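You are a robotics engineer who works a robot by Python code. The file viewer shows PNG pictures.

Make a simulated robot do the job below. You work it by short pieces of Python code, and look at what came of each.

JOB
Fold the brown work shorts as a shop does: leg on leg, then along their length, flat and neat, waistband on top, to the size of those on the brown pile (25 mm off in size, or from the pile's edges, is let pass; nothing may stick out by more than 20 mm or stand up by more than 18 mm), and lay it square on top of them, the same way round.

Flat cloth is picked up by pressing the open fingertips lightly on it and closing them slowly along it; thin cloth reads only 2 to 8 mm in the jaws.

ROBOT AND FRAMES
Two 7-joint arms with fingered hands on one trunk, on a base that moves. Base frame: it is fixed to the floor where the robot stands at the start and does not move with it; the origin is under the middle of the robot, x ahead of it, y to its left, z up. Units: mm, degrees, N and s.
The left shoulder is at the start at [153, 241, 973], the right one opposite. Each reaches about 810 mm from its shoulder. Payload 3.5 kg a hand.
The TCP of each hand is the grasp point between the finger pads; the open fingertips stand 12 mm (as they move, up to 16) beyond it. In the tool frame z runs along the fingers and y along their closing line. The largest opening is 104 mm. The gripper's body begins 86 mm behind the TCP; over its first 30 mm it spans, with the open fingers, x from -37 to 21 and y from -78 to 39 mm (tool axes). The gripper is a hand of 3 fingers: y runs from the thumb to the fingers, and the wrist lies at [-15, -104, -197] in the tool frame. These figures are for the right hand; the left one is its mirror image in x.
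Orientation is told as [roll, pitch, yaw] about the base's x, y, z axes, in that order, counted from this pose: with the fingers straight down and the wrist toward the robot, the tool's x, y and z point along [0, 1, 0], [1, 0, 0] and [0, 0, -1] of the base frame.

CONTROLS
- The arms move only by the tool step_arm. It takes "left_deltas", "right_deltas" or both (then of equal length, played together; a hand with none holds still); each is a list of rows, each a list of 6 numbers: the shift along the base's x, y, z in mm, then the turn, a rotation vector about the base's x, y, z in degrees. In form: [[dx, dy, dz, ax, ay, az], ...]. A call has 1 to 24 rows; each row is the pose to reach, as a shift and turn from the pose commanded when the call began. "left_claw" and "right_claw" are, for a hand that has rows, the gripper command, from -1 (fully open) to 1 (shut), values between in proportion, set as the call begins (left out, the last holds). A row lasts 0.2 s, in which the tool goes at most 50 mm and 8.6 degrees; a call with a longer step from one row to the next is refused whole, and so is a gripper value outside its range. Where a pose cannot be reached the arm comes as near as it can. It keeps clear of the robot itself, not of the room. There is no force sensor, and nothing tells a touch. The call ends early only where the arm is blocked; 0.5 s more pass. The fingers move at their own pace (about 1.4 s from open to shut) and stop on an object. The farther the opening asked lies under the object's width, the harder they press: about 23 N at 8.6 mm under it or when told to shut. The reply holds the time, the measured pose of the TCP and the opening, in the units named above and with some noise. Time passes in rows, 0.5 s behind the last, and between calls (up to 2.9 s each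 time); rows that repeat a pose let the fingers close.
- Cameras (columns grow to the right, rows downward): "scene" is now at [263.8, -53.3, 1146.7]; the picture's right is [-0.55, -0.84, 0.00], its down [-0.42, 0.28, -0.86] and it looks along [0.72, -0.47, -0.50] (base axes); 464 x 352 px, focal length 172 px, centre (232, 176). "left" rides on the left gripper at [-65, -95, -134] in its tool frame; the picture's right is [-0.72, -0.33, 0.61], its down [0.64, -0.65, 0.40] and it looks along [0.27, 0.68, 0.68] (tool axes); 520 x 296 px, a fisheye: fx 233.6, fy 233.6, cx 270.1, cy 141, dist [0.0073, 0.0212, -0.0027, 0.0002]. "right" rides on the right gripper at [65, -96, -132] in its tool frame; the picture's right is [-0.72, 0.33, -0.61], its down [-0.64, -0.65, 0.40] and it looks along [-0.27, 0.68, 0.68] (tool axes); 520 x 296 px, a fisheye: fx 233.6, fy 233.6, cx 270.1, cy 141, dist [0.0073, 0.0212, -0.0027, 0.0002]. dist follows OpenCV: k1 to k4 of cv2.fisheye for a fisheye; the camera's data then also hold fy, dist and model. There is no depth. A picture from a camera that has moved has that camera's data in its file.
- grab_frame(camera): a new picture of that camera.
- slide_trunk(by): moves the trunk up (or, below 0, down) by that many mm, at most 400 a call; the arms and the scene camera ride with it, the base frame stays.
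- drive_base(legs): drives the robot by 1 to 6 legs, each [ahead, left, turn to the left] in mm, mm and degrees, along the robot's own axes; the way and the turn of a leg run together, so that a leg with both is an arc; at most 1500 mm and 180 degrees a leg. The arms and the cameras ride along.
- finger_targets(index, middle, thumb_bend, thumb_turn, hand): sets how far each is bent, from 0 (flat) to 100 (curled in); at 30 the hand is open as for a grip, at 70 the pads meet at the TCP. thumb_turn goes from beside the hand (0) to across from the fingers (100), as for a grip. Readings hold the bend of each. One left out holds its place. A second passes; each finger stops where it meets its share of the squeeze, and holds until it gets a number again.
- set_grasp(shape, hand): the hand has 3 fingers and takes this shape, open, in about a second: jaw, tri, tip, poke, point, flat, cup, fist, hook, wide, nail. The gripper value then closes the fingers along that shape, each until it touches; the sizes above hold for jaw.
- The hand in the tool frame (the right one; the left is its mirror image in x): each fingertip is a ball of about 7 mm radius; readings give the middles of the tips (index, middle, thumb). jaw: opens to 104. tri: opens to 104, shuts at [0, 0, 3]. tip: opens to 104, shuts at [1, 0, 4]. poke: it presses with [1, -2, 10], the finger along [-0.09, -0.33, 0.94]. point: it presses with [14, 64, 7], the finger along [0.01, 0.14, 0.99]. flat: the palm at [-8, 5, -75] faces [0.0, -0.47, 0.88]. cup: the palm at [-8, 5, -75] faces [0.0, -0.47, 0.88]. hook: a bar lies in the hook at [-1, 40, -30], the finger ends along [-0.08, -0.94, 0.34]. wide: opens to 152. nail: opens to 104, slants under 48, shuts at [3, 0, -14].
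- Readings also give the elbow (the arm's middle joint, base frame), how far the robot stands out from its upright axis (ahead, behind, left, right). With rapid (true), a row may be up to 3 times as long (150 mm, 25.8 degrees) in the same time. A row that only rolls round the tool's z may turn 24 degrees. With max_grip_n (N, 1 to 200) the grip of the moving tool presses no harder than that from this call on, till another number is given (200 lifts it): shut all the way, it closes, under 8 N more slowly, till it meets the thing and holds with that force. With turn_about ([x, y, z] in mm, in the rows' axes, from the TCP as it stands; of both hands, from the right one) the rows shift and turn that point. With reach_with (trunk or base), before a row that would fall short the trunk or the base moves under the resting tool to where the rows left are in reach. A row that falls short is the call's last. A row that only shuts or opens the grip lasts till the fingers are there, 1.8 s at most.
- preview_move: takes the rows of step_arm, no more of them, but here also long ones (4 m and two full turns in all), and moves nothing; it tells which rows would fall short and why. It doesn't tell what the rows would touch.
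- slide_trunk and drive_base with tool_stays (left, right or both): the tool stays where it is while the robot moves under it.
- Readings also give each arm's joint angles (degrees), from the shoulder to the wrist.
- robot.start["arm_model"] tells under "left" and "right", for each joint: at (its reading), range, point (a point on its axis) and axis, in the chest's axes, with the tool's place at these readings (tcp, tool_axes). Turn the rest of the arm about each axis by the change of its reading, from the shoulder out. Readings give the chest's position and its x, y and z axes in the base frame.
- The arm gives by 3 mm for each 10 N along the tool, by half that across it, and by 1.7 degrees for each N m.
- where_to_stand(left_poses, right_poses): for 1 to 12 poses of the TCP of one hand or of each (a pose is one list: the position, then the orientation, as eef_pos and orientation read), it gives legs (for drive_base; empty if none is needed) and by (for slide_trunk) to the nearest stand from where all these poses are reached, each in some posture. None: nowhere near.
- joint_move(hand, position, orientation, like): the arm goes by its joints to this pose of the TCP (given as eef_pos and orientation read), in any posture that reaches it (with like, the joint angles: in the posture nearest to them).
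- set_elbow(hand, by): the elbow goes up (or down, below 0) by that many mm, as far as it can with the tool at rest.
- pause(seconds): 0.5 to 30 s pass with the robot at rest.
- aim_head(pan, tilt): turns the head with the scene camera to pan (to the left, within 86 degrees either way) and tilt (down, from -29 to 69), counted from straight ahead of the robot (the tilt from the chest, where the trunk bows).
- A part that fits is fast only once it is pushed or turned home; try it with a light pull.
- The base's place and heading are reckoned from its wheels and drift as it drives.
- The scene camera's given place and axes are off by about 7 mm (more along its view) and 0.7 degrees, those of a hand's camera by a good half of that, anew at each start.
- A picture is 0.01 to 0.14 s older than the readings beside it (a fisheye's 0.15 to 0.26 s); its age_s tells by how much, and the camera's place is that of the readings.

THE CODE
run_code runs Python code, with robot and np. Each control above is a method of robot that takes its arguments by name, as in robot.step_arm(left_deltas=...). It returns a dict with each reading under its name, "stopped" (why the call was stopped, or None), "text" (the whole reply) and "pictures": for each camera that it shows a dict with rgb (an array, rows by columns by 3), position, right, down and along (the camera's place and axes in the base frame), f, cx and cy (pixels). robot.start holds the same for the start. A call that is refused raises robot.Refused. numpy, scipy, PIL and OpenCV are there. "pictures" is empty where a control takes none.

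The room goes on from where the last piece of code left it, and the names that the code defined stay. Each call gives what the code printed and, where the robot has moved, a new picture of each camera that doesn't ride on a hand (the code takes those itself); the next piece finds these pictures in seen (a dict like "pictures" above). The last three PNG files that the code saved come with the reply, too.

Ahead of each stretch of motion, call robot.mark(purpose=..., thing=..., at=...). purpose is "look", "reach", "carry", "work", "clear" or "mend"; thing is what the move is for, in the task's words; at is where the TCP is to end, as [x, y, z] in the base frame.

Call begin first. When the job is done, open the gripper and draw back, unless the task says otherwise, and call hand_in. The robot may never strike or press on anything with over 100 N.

Request:
begin()

```text
The code runs in /workdir/runs/start0.
clock: 0.0
left_eef_pos: [468.9, -59.6, 1183.7]
left_orientation: [0.0, 0.0, 0.0]
left_opening: 103.7
left_shape: jaw
left_bend: [30.0, 30.0, 30.0, 97.0]
left_fingertips: [[-5.8, 56.9, 3.2], [10.5, 58.5, 4.2], [0.4, -58.9, 2.4]]
left_joint angles: [162.3, -7.8, -66.6, 55.2, 89.1, -115.2, 65.6]
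left_elbow: [332.0, 173.0, 1208.0]
right_eef_pos: [391.2, -410.9, 1150.0]
right_orientation: [0.0, 0.0, 0.0]
right_opening: 103.6
right_shape: jaw
right_bend: [30.0, 30.0, 30.0, 97.0]
right_fingertips: [[6.5, 57.7, 3.2], [-11.9, 59.0, 4.5], [0.3, -58.2, 2.1]]
right_joint angles: [39.1, 117.7, 39.1, 93.8, 117.9, -103.6, 21.2]
right_elbow: [127.0, -499.0, 1129.0]
trunk travel left (down, up): [-75.0, 679.0]
robot x, y, heading: [-1.3, -5.3, 0.2]
stands out: [540.0, 240.0, 300.0, 570.0]
chest position: [134.0, -0.0, 980.8]
chest axes: [[0.9282, 0.0, -0.3722], [0.0, 1.0, 0.0], [0.3722, 0.0, 0.9282]]
head pan, tilt: [-33.2, 30.3]
at 0 s; pictures: scene
```

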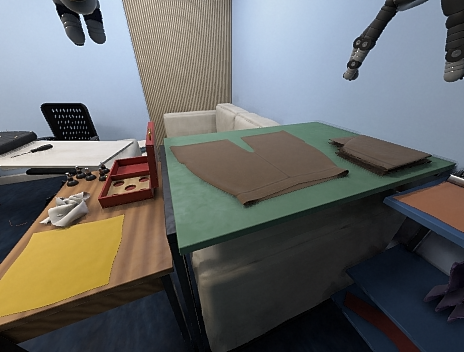

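```python
import numpy as np, cv2, json
from PIL import Image
print({k:(v if k not in('pictures','arm_model') else '...') for k,v in robot.start.items()})
print(robot.start['arm_model'])
def save(p,name,s=3):
    im=Image.fromarray(p['rgb']); im=im.resize((im.width*s,im.height*s),Image.LANCZOS); im.save(name)
P0={}
for c in ['scene','left','right']:
    r=robot.grab_frame(camera=c)
    p=r['pictures'][c]; P0[c]=p
    print({k:v for k,v in p.items() if k!='rgb'})
    save(p,c+'.png',3 if c=='scene' else 2)
```

```text
{'stopped': None, 'text': 'clock: 0.0\nleft_eef_pos: [468.9, -59.6, 1183.7]\nleft_orientation: [0.0, 0.0, 0.0]\nleft_opening: 103.7\nleft_shape: jaw\nleft_bend: [30.0, 30.0, 30.0, 97.0]\nleft_fingertips: [[-5.8, 56.9, 3.2], [10.5, 58.5, 4.2], [0.4, -58.9, 2.4]]\nleft_joint angles: [162.3, -7.8, -66.6, 55.2, 89.1, -115.2, 65.6]\nleft_elbow: [332.0, 173.0, 1208.0]\nright_eef_pos: [391.2, -410.9, 1150.0]\nright_orientation: [0.0, 0.0, 0.0]\nright_opening: 103.6\nright_shape: jaw\nright_bend: [30.0, 30.0, 30.0, 97.0]\nright_fingertips: [[6.5, 57.7, 3.2], [-11.9, 59.0, 4.5], [0.3, -58.2, 2.1]]\nright_joint angles: [39.1, 117.7, 39.1, 93.8, 117.9, -103.6, 21.2]\nright_elbow: [127.0, -499.0, 1129.0]\ntrunk travel left (down, up): [-75.0, 679.0]\nrobot x, y, heading: [-1.3, -5.3, 0.2]\nstands out: [540.0, 240.0, 300.0, 570.0]\nchest position: [134.0, -0.0, 980.8]\nchest axes: [[0.9282, 0.0, -0.3722], [0.0, 1.0, 0.0], [0.3722, 0.0, 0.9282]]\nhead pan, tilt: [-33.2, 30.3]', 'clock': 0.0, 'left_eef_pos': [468.9, -59.6, 1183.7], 'left_orientation': [0.0, 0.0, 0.0], 'left_opening': 103.7, 'left_shape': 'jaw', 'left_bend': [30.0, 30.0, 30.0, 97.0], 'left_fingertips': [[-5.8, 56.9, 3.2], [10.5, 58.5, 4.2], [0.4, -58.9, 2.4]], 'left_joint angles': [162.3, -7.8, -66.6, 55.2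, 89.1, -115.2, 65.6], 'left_elbow': [332.0, 173.0, 1208.0], 'right_eef_pos': [391.2, -410.9, 1150.0], 'right_orientation': [0.0, 0.0, 0.0], 'right_opening': 103.6, 'right_shape': 'jaw', 'right_bend': [30.0, 30.0, 30.0, 97.0], 'right_fingertips': [[6.5, 57.7, 3.2], [-11.9, 59.0, 4.5], [0.3, -58.2, 2.1]], 'right_joint angles': [39.1, 117.7, 39.1, 93.8, 117.9, -103.6, 21.2], 'right_elbow': [127.0, -499.0, 1129.0], 'trunk travel left (down, up)': [-75.0, 679.0], 'robot x, y, heading': [-1.3, -5.3, 0.2], 'stands out': [540.0, 240.0, 300.0, 570.0], 'chest position': [134.0, -0.0, 980.8], 'chest axes': [[0.9282, 0.0, -0.3722], [0.0, 1.0, 0.0], [0.3722, 0.0, 0.9282]], 'head pan, tilt': [-33.2, 30.3], 'pictures': '...', 'arm_model': '...'}
{'left': {'at': [162.34, -7.83, -66.58, 55.24, 89.13, -115.17, 65.62], 'range': [[-66.0, 170.0], [-23.0, 147.0], [-147.0, 147.0], [2.0, 144.0], [-164.0, 164.0], [-115.0, 115.0], [-172.0, 172.0]], 'point': [[20.0, 173.5, 0.0], [20.0, 240.5, 0.0], [47.2, 228.2, 85.4], [98.7, 173.3, 284.7], [97.4, 111.5, 355.1], [65.1, -44.5, 457.2], [112.1, -44.5, 428.7]], 'axis': [[0.0, -1.0, 0.0], [-0.9528, 0.0, 0.3034], [-0.3006, 0.1362, -0.944], [0.8579, -0.3937, -0.33], [0.1708, 0.8245, -0.5395], [-0.4713, -0.4124, -0.7796], [-0.8557, 0.0, 0.5174]], 'slides': [False, False, False, False, False, False, False], 'tcp': [235.4, -59.6, 313.0], 'tool_axes': [[0.0002, 1.0, 0.0004], [0.9282, -0.0003, 0.3721], [0.3721, 0.0003, -0.9282]]}, 'right': {'at': [39.13, 117.71, 39.1, 93.81, 117.89, -103.57, 21.21], 'range': [[-66.0, 170.0], [-23.0, 147.0], [-147.0, 147.0], [2.0, 144.0], [-164.0, 164.0], [-115.0, 115.0], [-172.0, 172.0]], 'point': [[20.0, -173.5, 0.0], [20.0, -240.5, 0.0], [-6.6, -320.6, 32.6], [-61.3, -499.1, 135.3], [-45.3, -492.6, 227.3], [5.5, -426.1, 397.1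], [52.6, -426.1, 368.6]], 'axis': [[0.0, -1.0, 0.0], [-0.7757, 0.0, -0.6311], [-0.2935, -0.8853, 0.3607], [-0.9228, 0.3609, 0.1349], [0.2686, 0.3515, 0.8968], [0.1875, -0.9323, 0.3092], [0.8554, 0.0003, -0.5179]], 'slides': [False, False, False, False, False, False, False], 'tcp': [175.7, -410.9, 252.8], 'tool_axes': [[-0.0001, 1.0, 0.0003], [0.9284, 0.0, 0.3715], [0.3715, 0.0004, -0.9284]]}}
{'position': array([ 263.8,  -53.3, 1146.7]), 'right': array([-0.547 , -0.8371,  0.    ]), 'down': array([-0.4222,  0.2759, -0.8635]), 'along': array([ 0.7229, -0.4723, -0.5044]), 'f': 172.3, 'cx': 232.0, 'cy': 176.0, 'age_s': 0.043}
{'position': array([ 374. , -125.2, 1317.4]), 'right': array([-0.3271, -0.7183, -0.6141]), 'down': array([-0.6519,  0.642 , -0.4036]), 'along': array([ 0.6841,  0.2683, -0.6783]), 'f': 233.6, 'cx': 270.1, 'cy': 141.0, 'fy': 233.6, 'dist': array([ 0.0073,  0.0212, -0.0027,  0.0002]), 'model': 'fisheye', 'age_s': 0.185}
{'position': array([ 296.2, -347.3, 1282.9]), 'right': array([ 0.3264, -0.7193,  0.6132]), 'down': array([-0.653 , -0.6406, -0.404 ]), 'along': array([ 0.6835, -0.2685, -0.6788]), 'f': 233.6, 'cx': 270.1, 'cy': 141.0, 'fy': 233.6, 'dist': array([ 0.0073,  0.0212, -0.0027,  0.0002]), 'model': 'fisheye', 'age_s': 0.182}
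at 0 s; pictures: scene.png, left.png, right.png
```

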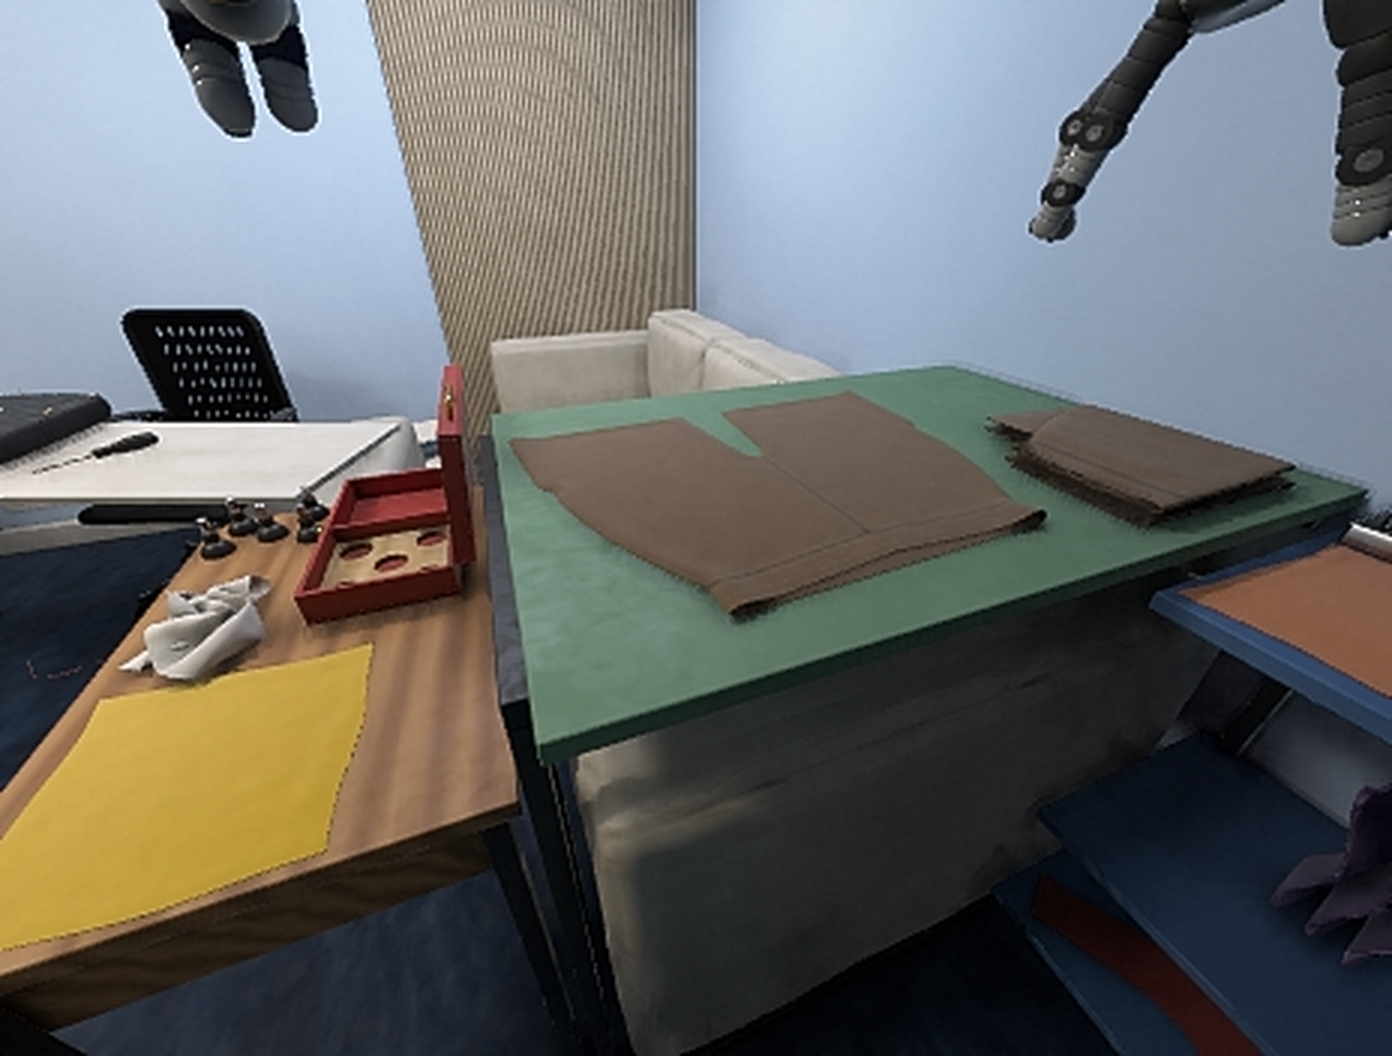

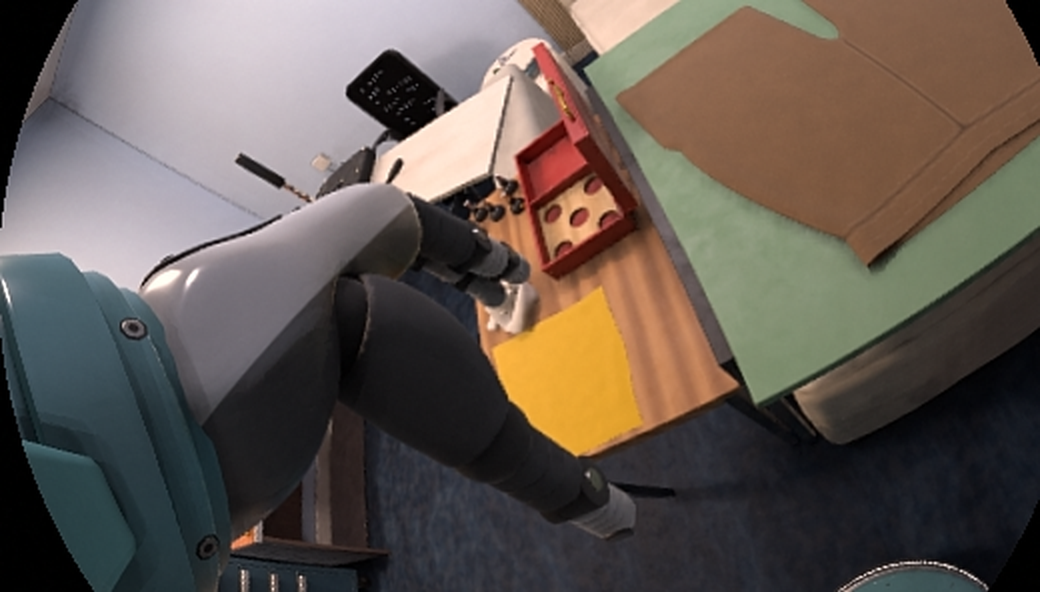

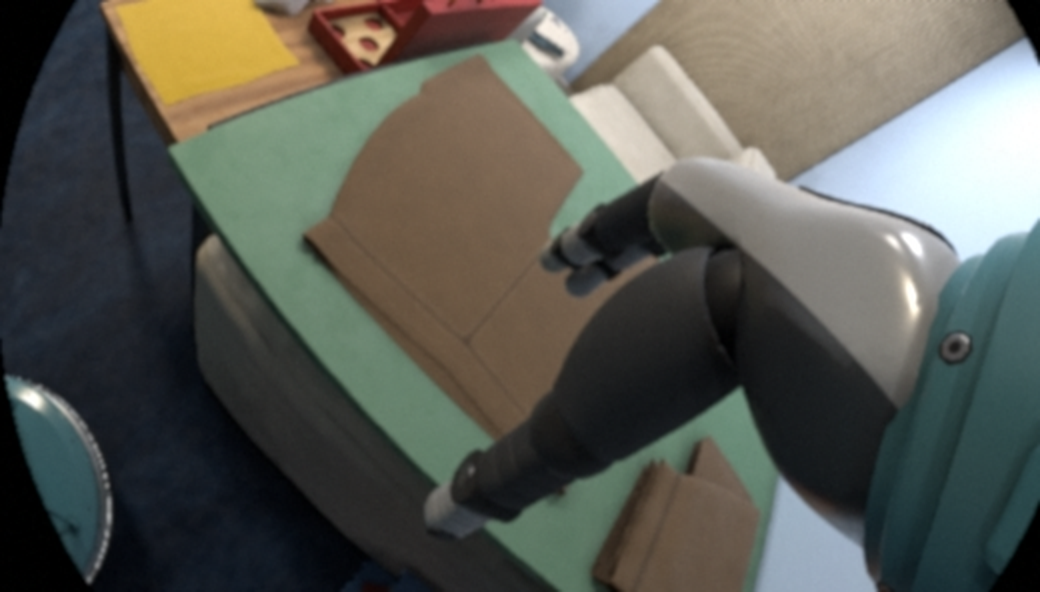

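```python
def ray(p,u,v):
    x=(u-p['cx'])/p['f']; y=(v-p['cy'])/p.get('fy',p['f'])
    if p.get('model')=='fisheye':
        td=np.hypot(x,y); k=p['dist']; t=td
        for i in range(20):
            t=td/(1+k[0]*t**2+k[1]*t**4+k[2]*t**6+k[3]*t**8)
        s=np.sin(t)/max(td,1e-9)
        d=x*s*p['right']+y*s*p['down']+np.cos(t)*p['along']
    else:
        d=x*p['right']+y*p['down']+p['along']
    return d/np.linalg.norm(d)
def proj(p,X):
    X=np.asarray(X,float); d=X-p['position']
    x=d@p['right']; y=d@p['down']; z=d@p['along']
    if p.get('model')=='fisheye':
        r=np.hypot(x,y); t=np.arctan2(r,z); k=p['dist']
        td=t*(1+k[0]*t**2+k[1]*t**4+k[2]*t**6+k[3]*t**8)
        s=td/np.maximum(r,1e-9)
        return np.stack([p['cx']+p['f']*x*s,p['cy']+p['fy']*y*s],-1)
    return np.stack([p['cx']+p['f']*x/z,p['cy']+p['f']*y/z],-1)
def tri(obs):
    A=np.zeros((3,3));b=np.zeros(3)
    for p,u,v in obs:
        d=ray(p,u,v);M=np.eye(3)-np.outer(d,d);A+=M;b+=M@p['position']
    X=np.linalg.solve(A,b)
    return X.round(1),[np.round(proj(p,X)-[u,v],1).tolist() for p,u,v in obs]
def onz(p,u,v,z):
    d=ray(p,u,v); return p['position']+d*(z-p['position'][2])/d[2]
S,L,R=P0['scene'],P0['left'],P0['right']
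def o(p,u,v,s): return (p,(u+.5)/s-.5,(v+.5)/s-.5)
pts={'tNL':[o(S,543,748,3),o(L,755,402,2),o(R,170,148,2)],
'tFL':[o(S,492,415,3),o(L,585,67,2),o(R,515,40,2)],
'hemLout':[o(S,511,440,3),o(L,617,97,2),o(R,480,55,2)],
'hemLin':[o(S,683,419,3),o(L,748,6,2),o(R,583,174,2)],
'waistL':[o(S,731,612,3),o(L,869,265,2),o(R,304,236,2)],
'seam':[o(S,871,531,3),o(L,965,127,2),o(R,467,342,2)],
'crotch':[o(S,762,455,3),o(L,838,38,2)],
}
for k,v in pts.items(): print(k,tri(v))
```

```text
tNL (array([512.4, -87.4, 851.6]), [[-2.4, -2.8], [0.6, 1.8], [0.3, 2.4]])
tFL (array([1176.9, -229.1,  870.4]), [[-0.5, -0.2], [0.6, 0.1], [0.2, 0.0]])
hemLout (array([1023.6, -218.9,  874.9]), [[-0.4, -0.0], [0.5, -0.3], [-0.1, 0.1]])
hemLin (array([ 982.3, -491.4,  868.1]), [[-0.6, 0.2], [1.0, -0.4], [0.1, -0.3]])
waistL (array([ 539.9, -263.9,  865.8]), [[-1.5, -1.1], [0.9, 1.1], [0.3, 1.2]])
seam (array([ 568.6, -467.9,  866.3]), [[-2.3, -1.0], [2.0, 0.9], [0.2, 1.3]])
crotch (array([ 794. , -502.3,  866.4]), [[-1.6, -0.0], [2.3, -0.5]])
at 0 s; pictures: none, as the robot has not moved
```

```python
from PIL import ImageDraw
def ortho(p,z,xr=(350,1250),yr=(-1350,50),res=1.0,grid=100):
    xs=np.arange(xr[1],xr[0],-res); ys=np.arange(yr[1],yr[0],-res)
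    X,Y=np.meshgrid(xs,ys,indexing='ij')
    W=np.stack([X,Y,np.full_like(X,z)],-1)
    uv=proj(p,W).astype(np.float32)
    im=cv2.remap(p['rgb'],uv[...,0],uv[...,1],cv2.INTER_CUBIC)
    im[((W-p['position'])@p['along'])<0]=0
    im=Image.fromarray(im)
    if grid:
        d=ImageDraw.Draw(im,'RGBA')
        for x in range(int(np.ceil(xr[0]/grid)*grid),int(xr[1]),grid):
            r=(xr[1]-x)/res; d.line([(0,r),(im.width,r)],fill=(255,255,255,70)); d.text((2,r),str(x),fill=(255,255,0,255))
        for y in range(int(np.ceil(yr[0]/grid)*grid),int(yr[1]),grid):
            c=(yr[1]-y)/res; d.line([(c,0),(c,im.height)],fill=(255,255,255,70)); d.text((c+2,2),str(y),fill=(255,255,0,255))
    return im
for c in P0: ortho(P0[c],864,xr=(200,1250),yr=(-1400,50)).save('o_'+c+'.png')
```

```text
at 0 s; pictures: o_scene.png, o_left.png, o_right.png
```

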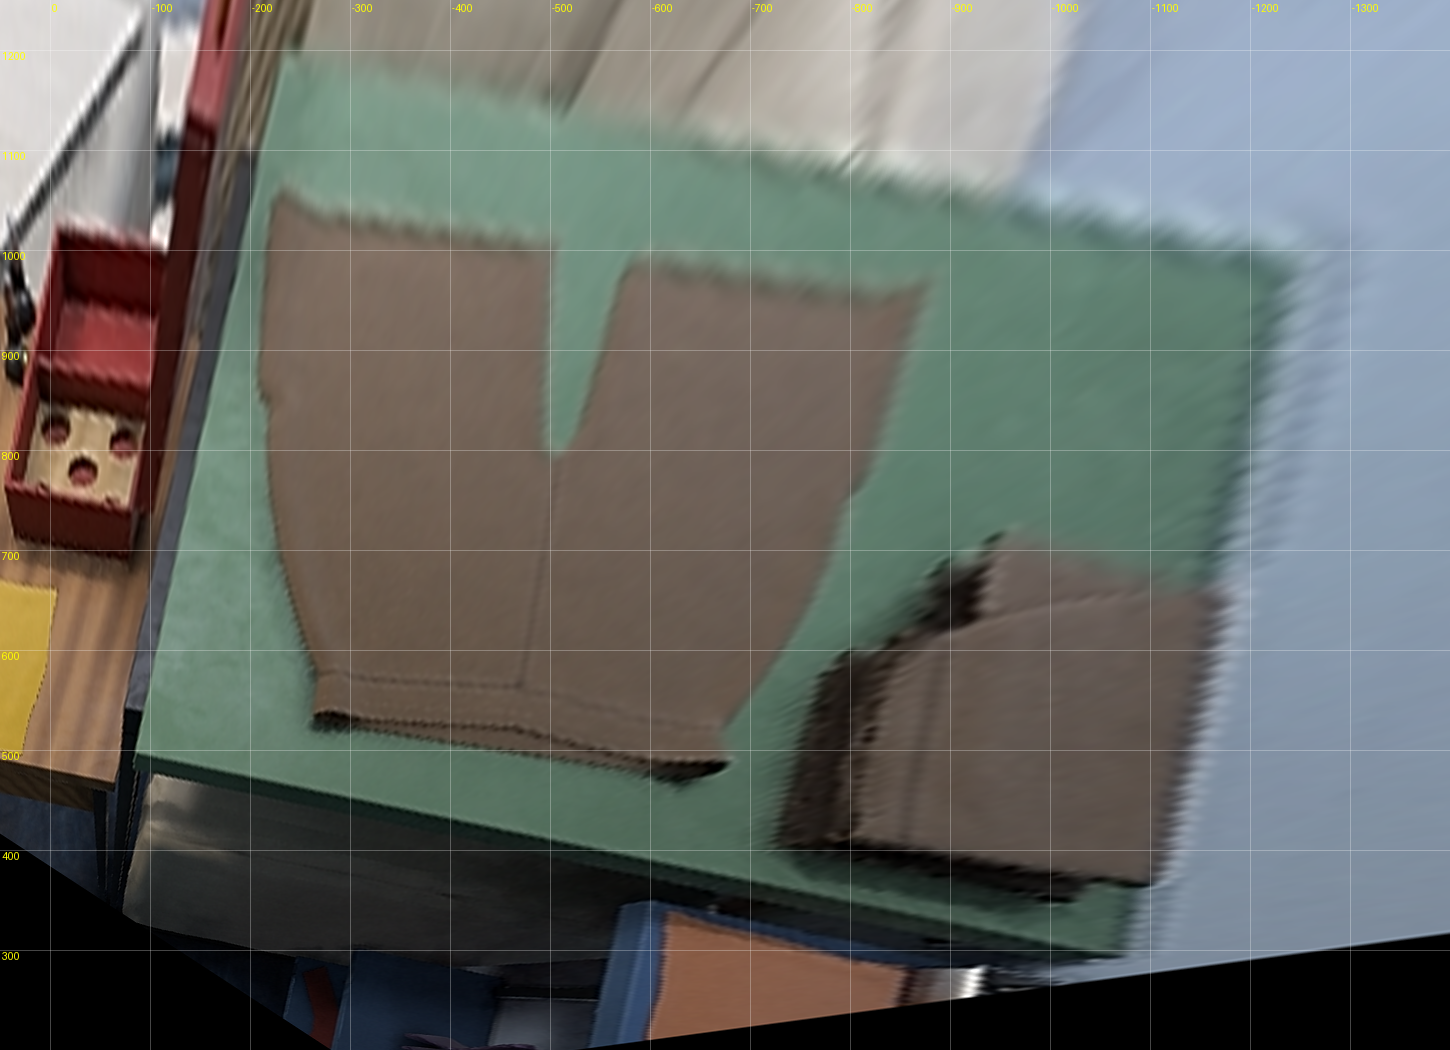

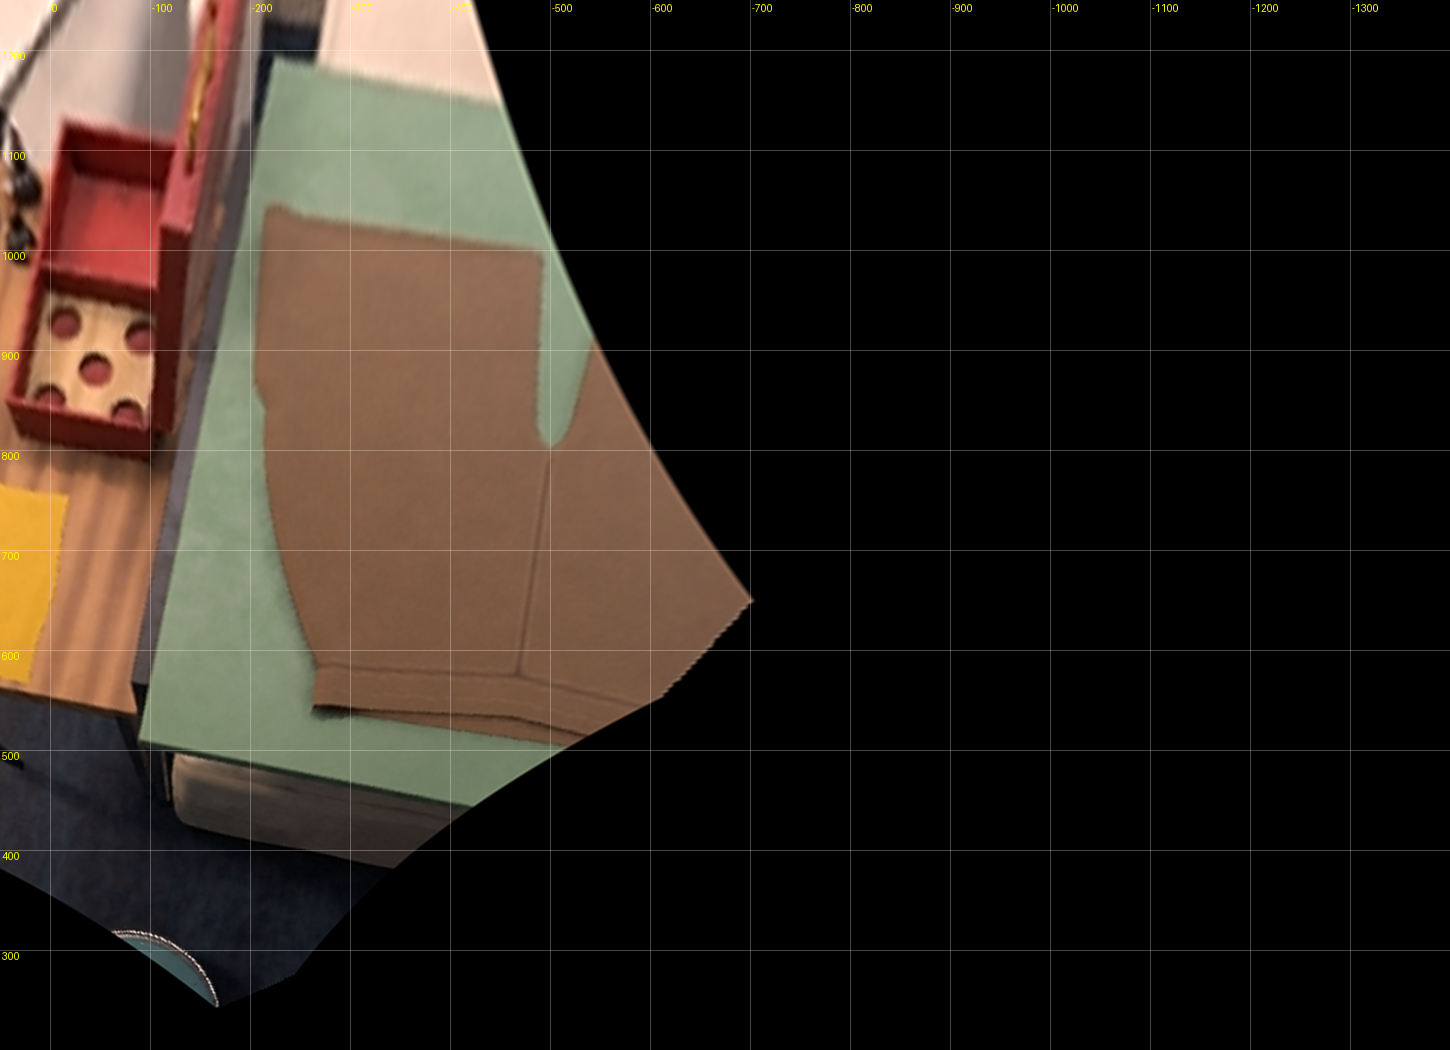

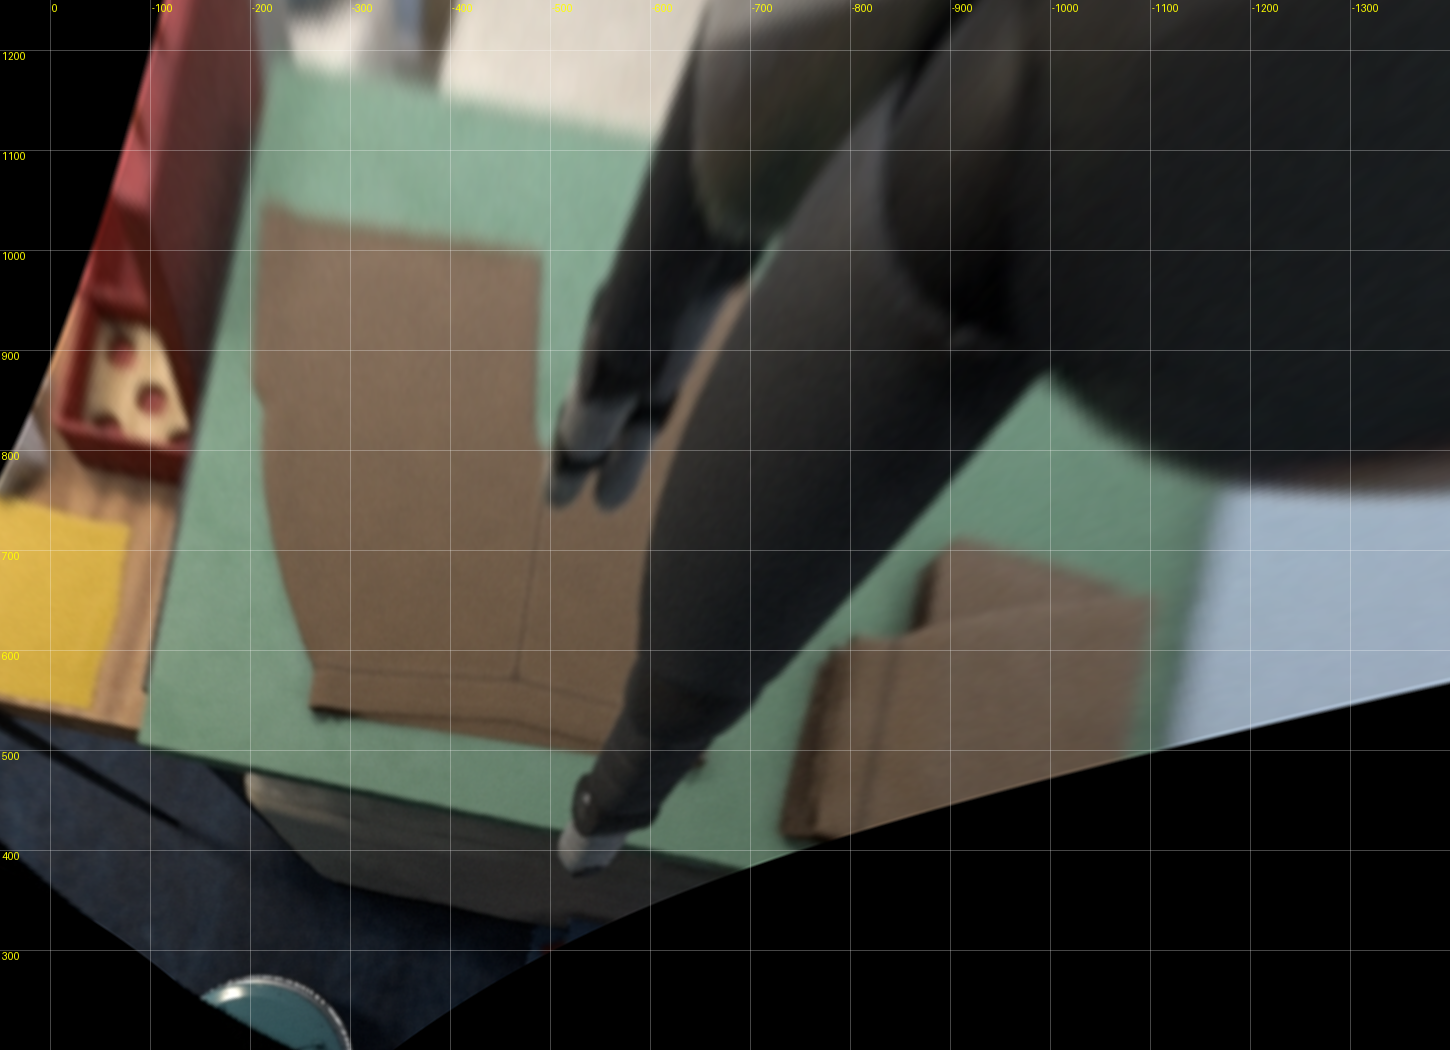

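```python
ZT=864
z=ZT+12
for yawL,yawR in [(-98,-98),(-98,-8),(-50,-50),(-8,-8)]:
    Lp=[[1015,-240,z,0,0,yawL],[985,-540,z+250,0,0,yawL],[935,-850,z+10,0,0,yawL]]
    Rp=[[560,-285,z,0,0,yawR],[530,-465,z+170,0,0,yawR],[505,-650,z+10,0,0,yawR]]
    r=robot.where_to_stand(left_poses=Lp,right_poses=Rp)
    print(yawL,yawR,r['text'])
r=robot.where_to_stand(left_poses=[[650,-1070,z+40,0,0,-101]],right_poses=[[400,-1020,z+40,0,0,-101]])
print(r['text'])
print(tri([o(S,443,368,3),o(L,533,47,2)]), tri([o(S,440,440,3),o(L,563,122,2)]))
im=Image.fromarray(S['rgb']).crop((315,120,464,190)); im.resize((im.width*9,im.height*9),Image.BICUBIC).save('a.png')
im=Image.fromarray(R['rgb']).crop((280,200,400,296)); im.resize((im.width*8,im.height*8),Image.BICUBIC).save('b.png')
```

```text
-98 -98 legs: None
by: None
-98 -8 legs: None
by: None
-50 -50 legs: None
by: None
-8 -8 legs: None
by: None
legs: None
by: None
(array([1275.9, -186.2,  934.4]), [[0.1, 0.0], [-0.1, 0.1]]) (array([1068.3, -127.1,  880.4]), [[-1.2, -0.2], [1.2, -0.5]])
at 0 s; pictures: scene, a.png, b.png
```

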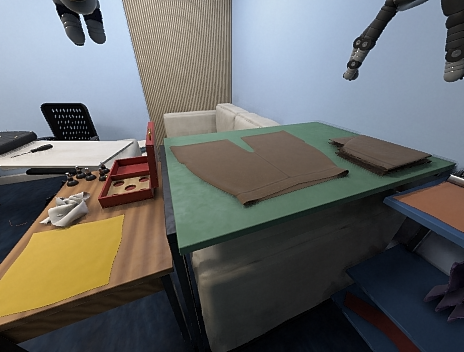

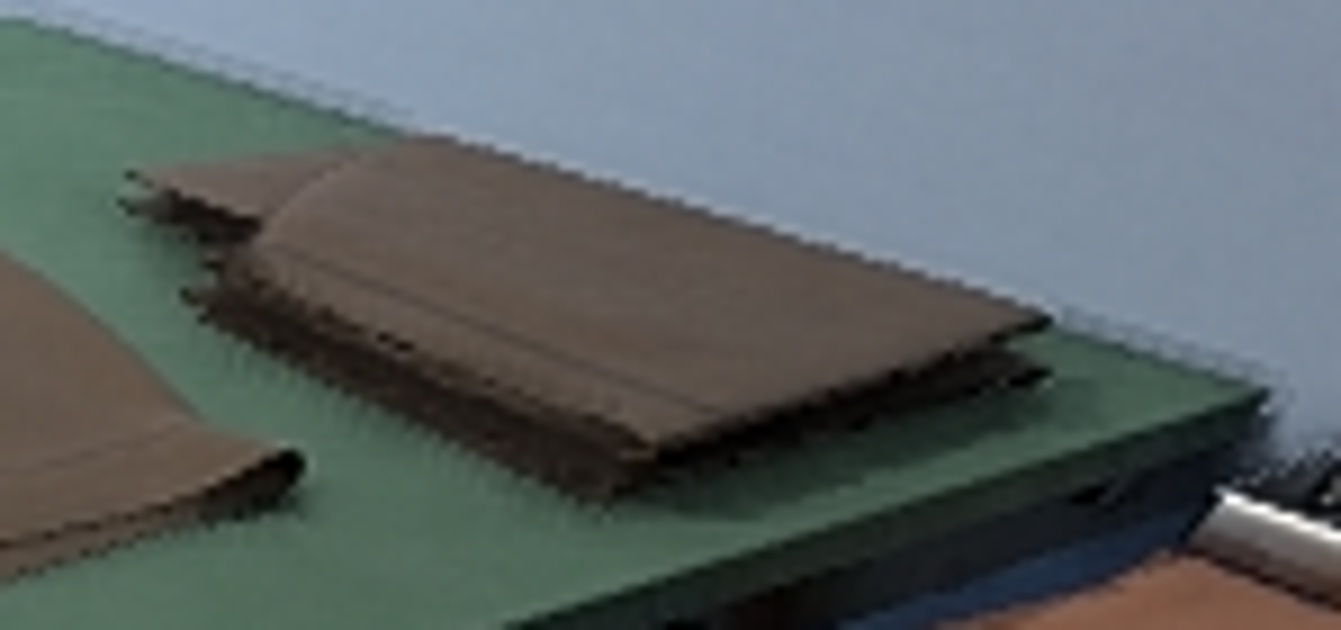

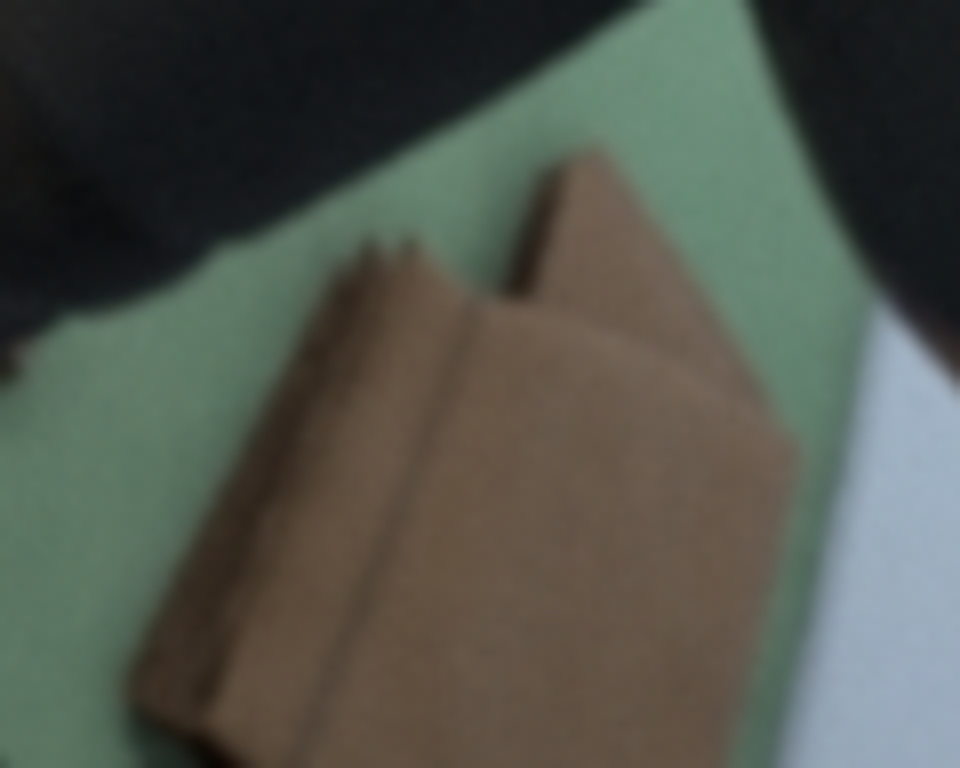

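```python
def oc(p,x0,y0,u,v,s): return (p,x0+(u+.5)/s-.5,y0+(v+.5)/s-.5)
for nm,a,b in [('wb near top',(652,447),(212,718)),('fold far top',(425,135),(800,452)),('hem outer',(128,176),(592,148)),('wb far top',(215,255),(413,243)),('bottom near',(606,497),(130,700))]:
    print(nm,tri([oc(S,315,120,*a,9),oc(R,280,200,*b,8)]))
for zz in (890,900,910):
    print(zz,[onz(*oc(S,315,120,*a,9),zz).round(0) for a in [(652,447),(1052,320),(425,135)]])
tests={'L hemL -98':dict(left_poses=[[1015,-240,z,0,0,-98]]),'L hemL -8':dict(left_poses=[[1015,-240,z,0,0,-8]]),
'L hemR -50':dict(left_poses=[[935,-850,z,0,0,-50]]),'R hemR -30':dict(right_poses=[[935,-850,z,0,0,-30]]),
'R hemR tilt':dict(right_poses=[[935,-850,z,0,-35,-30]]),'L hemR tilt':dict(left_poses=[[935,-850,z,0,-35,-50]]),
'R pile':dict(right_poses=[[400,-1020,z+40,0,0,-70]]),'L pile':dict(left_poses=[[640,-1060,z+40,0,0,-70]]),'R pile far':dict(right_poses=[[640,-1060,z+40,0,0,-50]]),
'R waist':dict(right_poses=[[560,-285,z,0,0,-8]]),'L mid':dict(left_poses=[[800,-500,z,0,0,-8]])}
for k,v in tests.items(): print(k,robot.where_to_stand(**v)['text'].replace('\n',' | '))
```

```text
wb near top (array([ 409.5, -748.2,  883. ]), [[-2.3, -1.0], [-0.8, 2.6]])
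fold far top (array([  616.4, -1040.9,   897.3]), [[-0.9, -0.5], [-0.4, 1.2]])
hem outer (array([ 679.9, -869.3,  887.8]), [[-0.7, -0.5], [-0.4, 1.1]])
wb far top (array([ 581.7, -766.7,  897.6]), [[-1.1, -0.7], [-0.6, 1.7]])
bottom near (array([ 409.9, -730.4,  866.6]), [[-1.8, -0.8], [-0.7, 2.1]])
890 [array([ 399., -728.,  890.]), array([  354., -1000.,   890.]), array([  621., -1065.,   890.])]
900 [array([ 394., -702.,  900.]), array([ 351., -963.,  900.]), array([  607., -1025.,   900.])]
910 [array([ 388., -675.,  910.]), array([ 347., -927.,  910.]), array([ 593., -986.,  910.])]
L hemL -98 legs: [[375.0, 150.0, 0.0], [0.0, 0.0, -90.0]] | by: 0.0
L hemL -8 legs: [[225.0, 0.0, 0.0], [0.0, 0.0, -60.0]] | by: 0.0
L hemR -50 legs: [[150.0, -375.0, 0.0], [0.0, 0.0, -90.0]] | by: 0.0
R hemR -30 legs: [[150.0, -375.0, 0.0], [0.0, 0.0, 15.0]] | by: 0.0
R hemR tilt legs: [[150.0, -375.0, 0.0], [0.0, 0.0, 15.0]] | by: 0.0
L hemR tilt legs: [[150.0, -375.0, 0.0], [0.0, 0.0, -90.0]] | by: 0.0
R pile legs: [[0.0, -300.0, 0.0]] | by: 0.0
L pile legs: [[150.0, -375.0, 0.0], [0.0, 0.0, -90.0]] | by: 0.0
R pile far legs: [[150.0, -375.0, 0.0]] | by: 0.0
R waist legs: [] | by: 0.0
L mid legs: [[150.0, -375.0, 0.0], [0.0, 0.0, -15.0]] | by: 0.0
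at 0 s; pictures: scene
```

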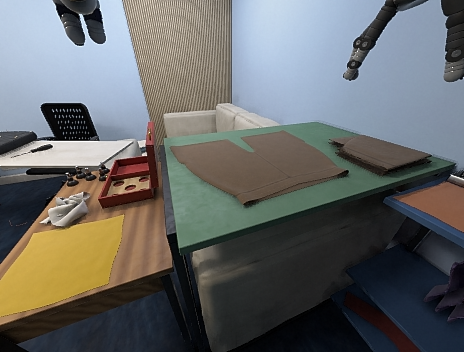

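```python
robot.mark(purpose="look",thing="the cart and the floor beside the table",at=[391,-411,1150])
r=robot.aim_head(pan=-68,tilt=42)
print(r['text'])
S2=r['pictures']['scene']; print({k:v for k,v in S2.items() if k!='rgb'})
save(S2,'scene.png',3)
ortho(S2,864,xr=(-300,1000),yr=(-1400,50)).save('o_scene.png')
```

```text
clock: 1.4
left_eef_pos: [468.9, -59.6, 1183.7]
left_orientation: [0.0, 0.0, 0.0]
left_opening: 103.7
left_shape: jaw
left_bend: [30.0, 30.0, 30.0, 97.0]
left_fingertips: [[-5.8, 56.9, 3.2], [10.5, 58.5, 4.2], [0.4, -58.9, 2.4]]
left_joint angles: [162.3, -7.8, -66.6, 55.2, 89.1, -115.2, 65.6]
left_elbow: [332.0, 173.0, 1208.0]
right_eef_pos: [391.2, -410.9, 1150.0]
right_orientation: [0.0, 0.0, 0.0]
right_opening: 103.6
right_shape: jaw
right_bend: [30.0, 30.0, 30.0, 97.0]
right_fingertips: [[6.5, 57.7, 3.2], [-11.9, 59.0, 4.5], [0.3, -58.2, 2.1]]
right_joint angles: [39.1, 117.7, 39.1, 93.8, 117.9, -103.6, 21.2]
right_elbow: [127.0, -499.0, 1129.0]
trunk travel left (down, up): [-75.0, 679.0]
robot x, y, heading: [-1.3, -5.3, 0.2]
stands out: [540.0, 240.0, 300.0, 570.0]
chest position: [134.0, -0.0, 980.8]
chest axes: [[0.9282, 0.0, -0.3722], [0.0, 1.0, 0.0], [0.3722, 0.0, 0.9282]]
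head pan, tilt: [-68.0, 42.0]
Traceback (most recent call last):
  File "code6", line 5, in <module>
    S2=r['pictures']['scene']; print({k:v for k,v in S2.items() if k!='rgb'})
       ~~~~~~~~~~~~~^^^^^^^^^
KeyError: 'scene'
at 1 s; pictures: scene
```

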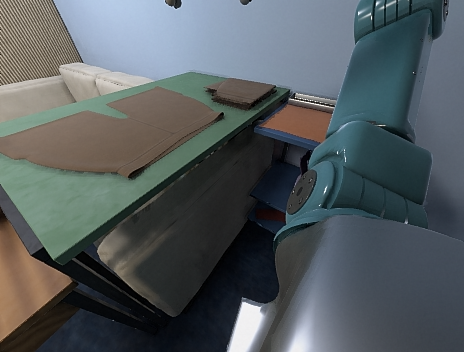

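```python
S2=seen['scene']; print({k:v for k,v in S2.items() if k!='rgb'})
save(S2,'scene.png',3)
ortho(S2,864,xr=(-100,1250),yr=(-1400,50)).save('o_scene.png')
```

```text
{'position': array([ 215.9,  -83.2, 1127.5]), 'right': array([-0.9271, -0.3749,  0.    ]), 'down': array([-0.2507,  0.62  , -0.7434]), 'along': array([ 0.2787, -0.6892, -0.6688]), 'f': 172.3, 'cx': 232.0, 'cy': 176.0, 'age_s': 0.021}
at 1 s; pictures: scene.png, o_scene.png
```

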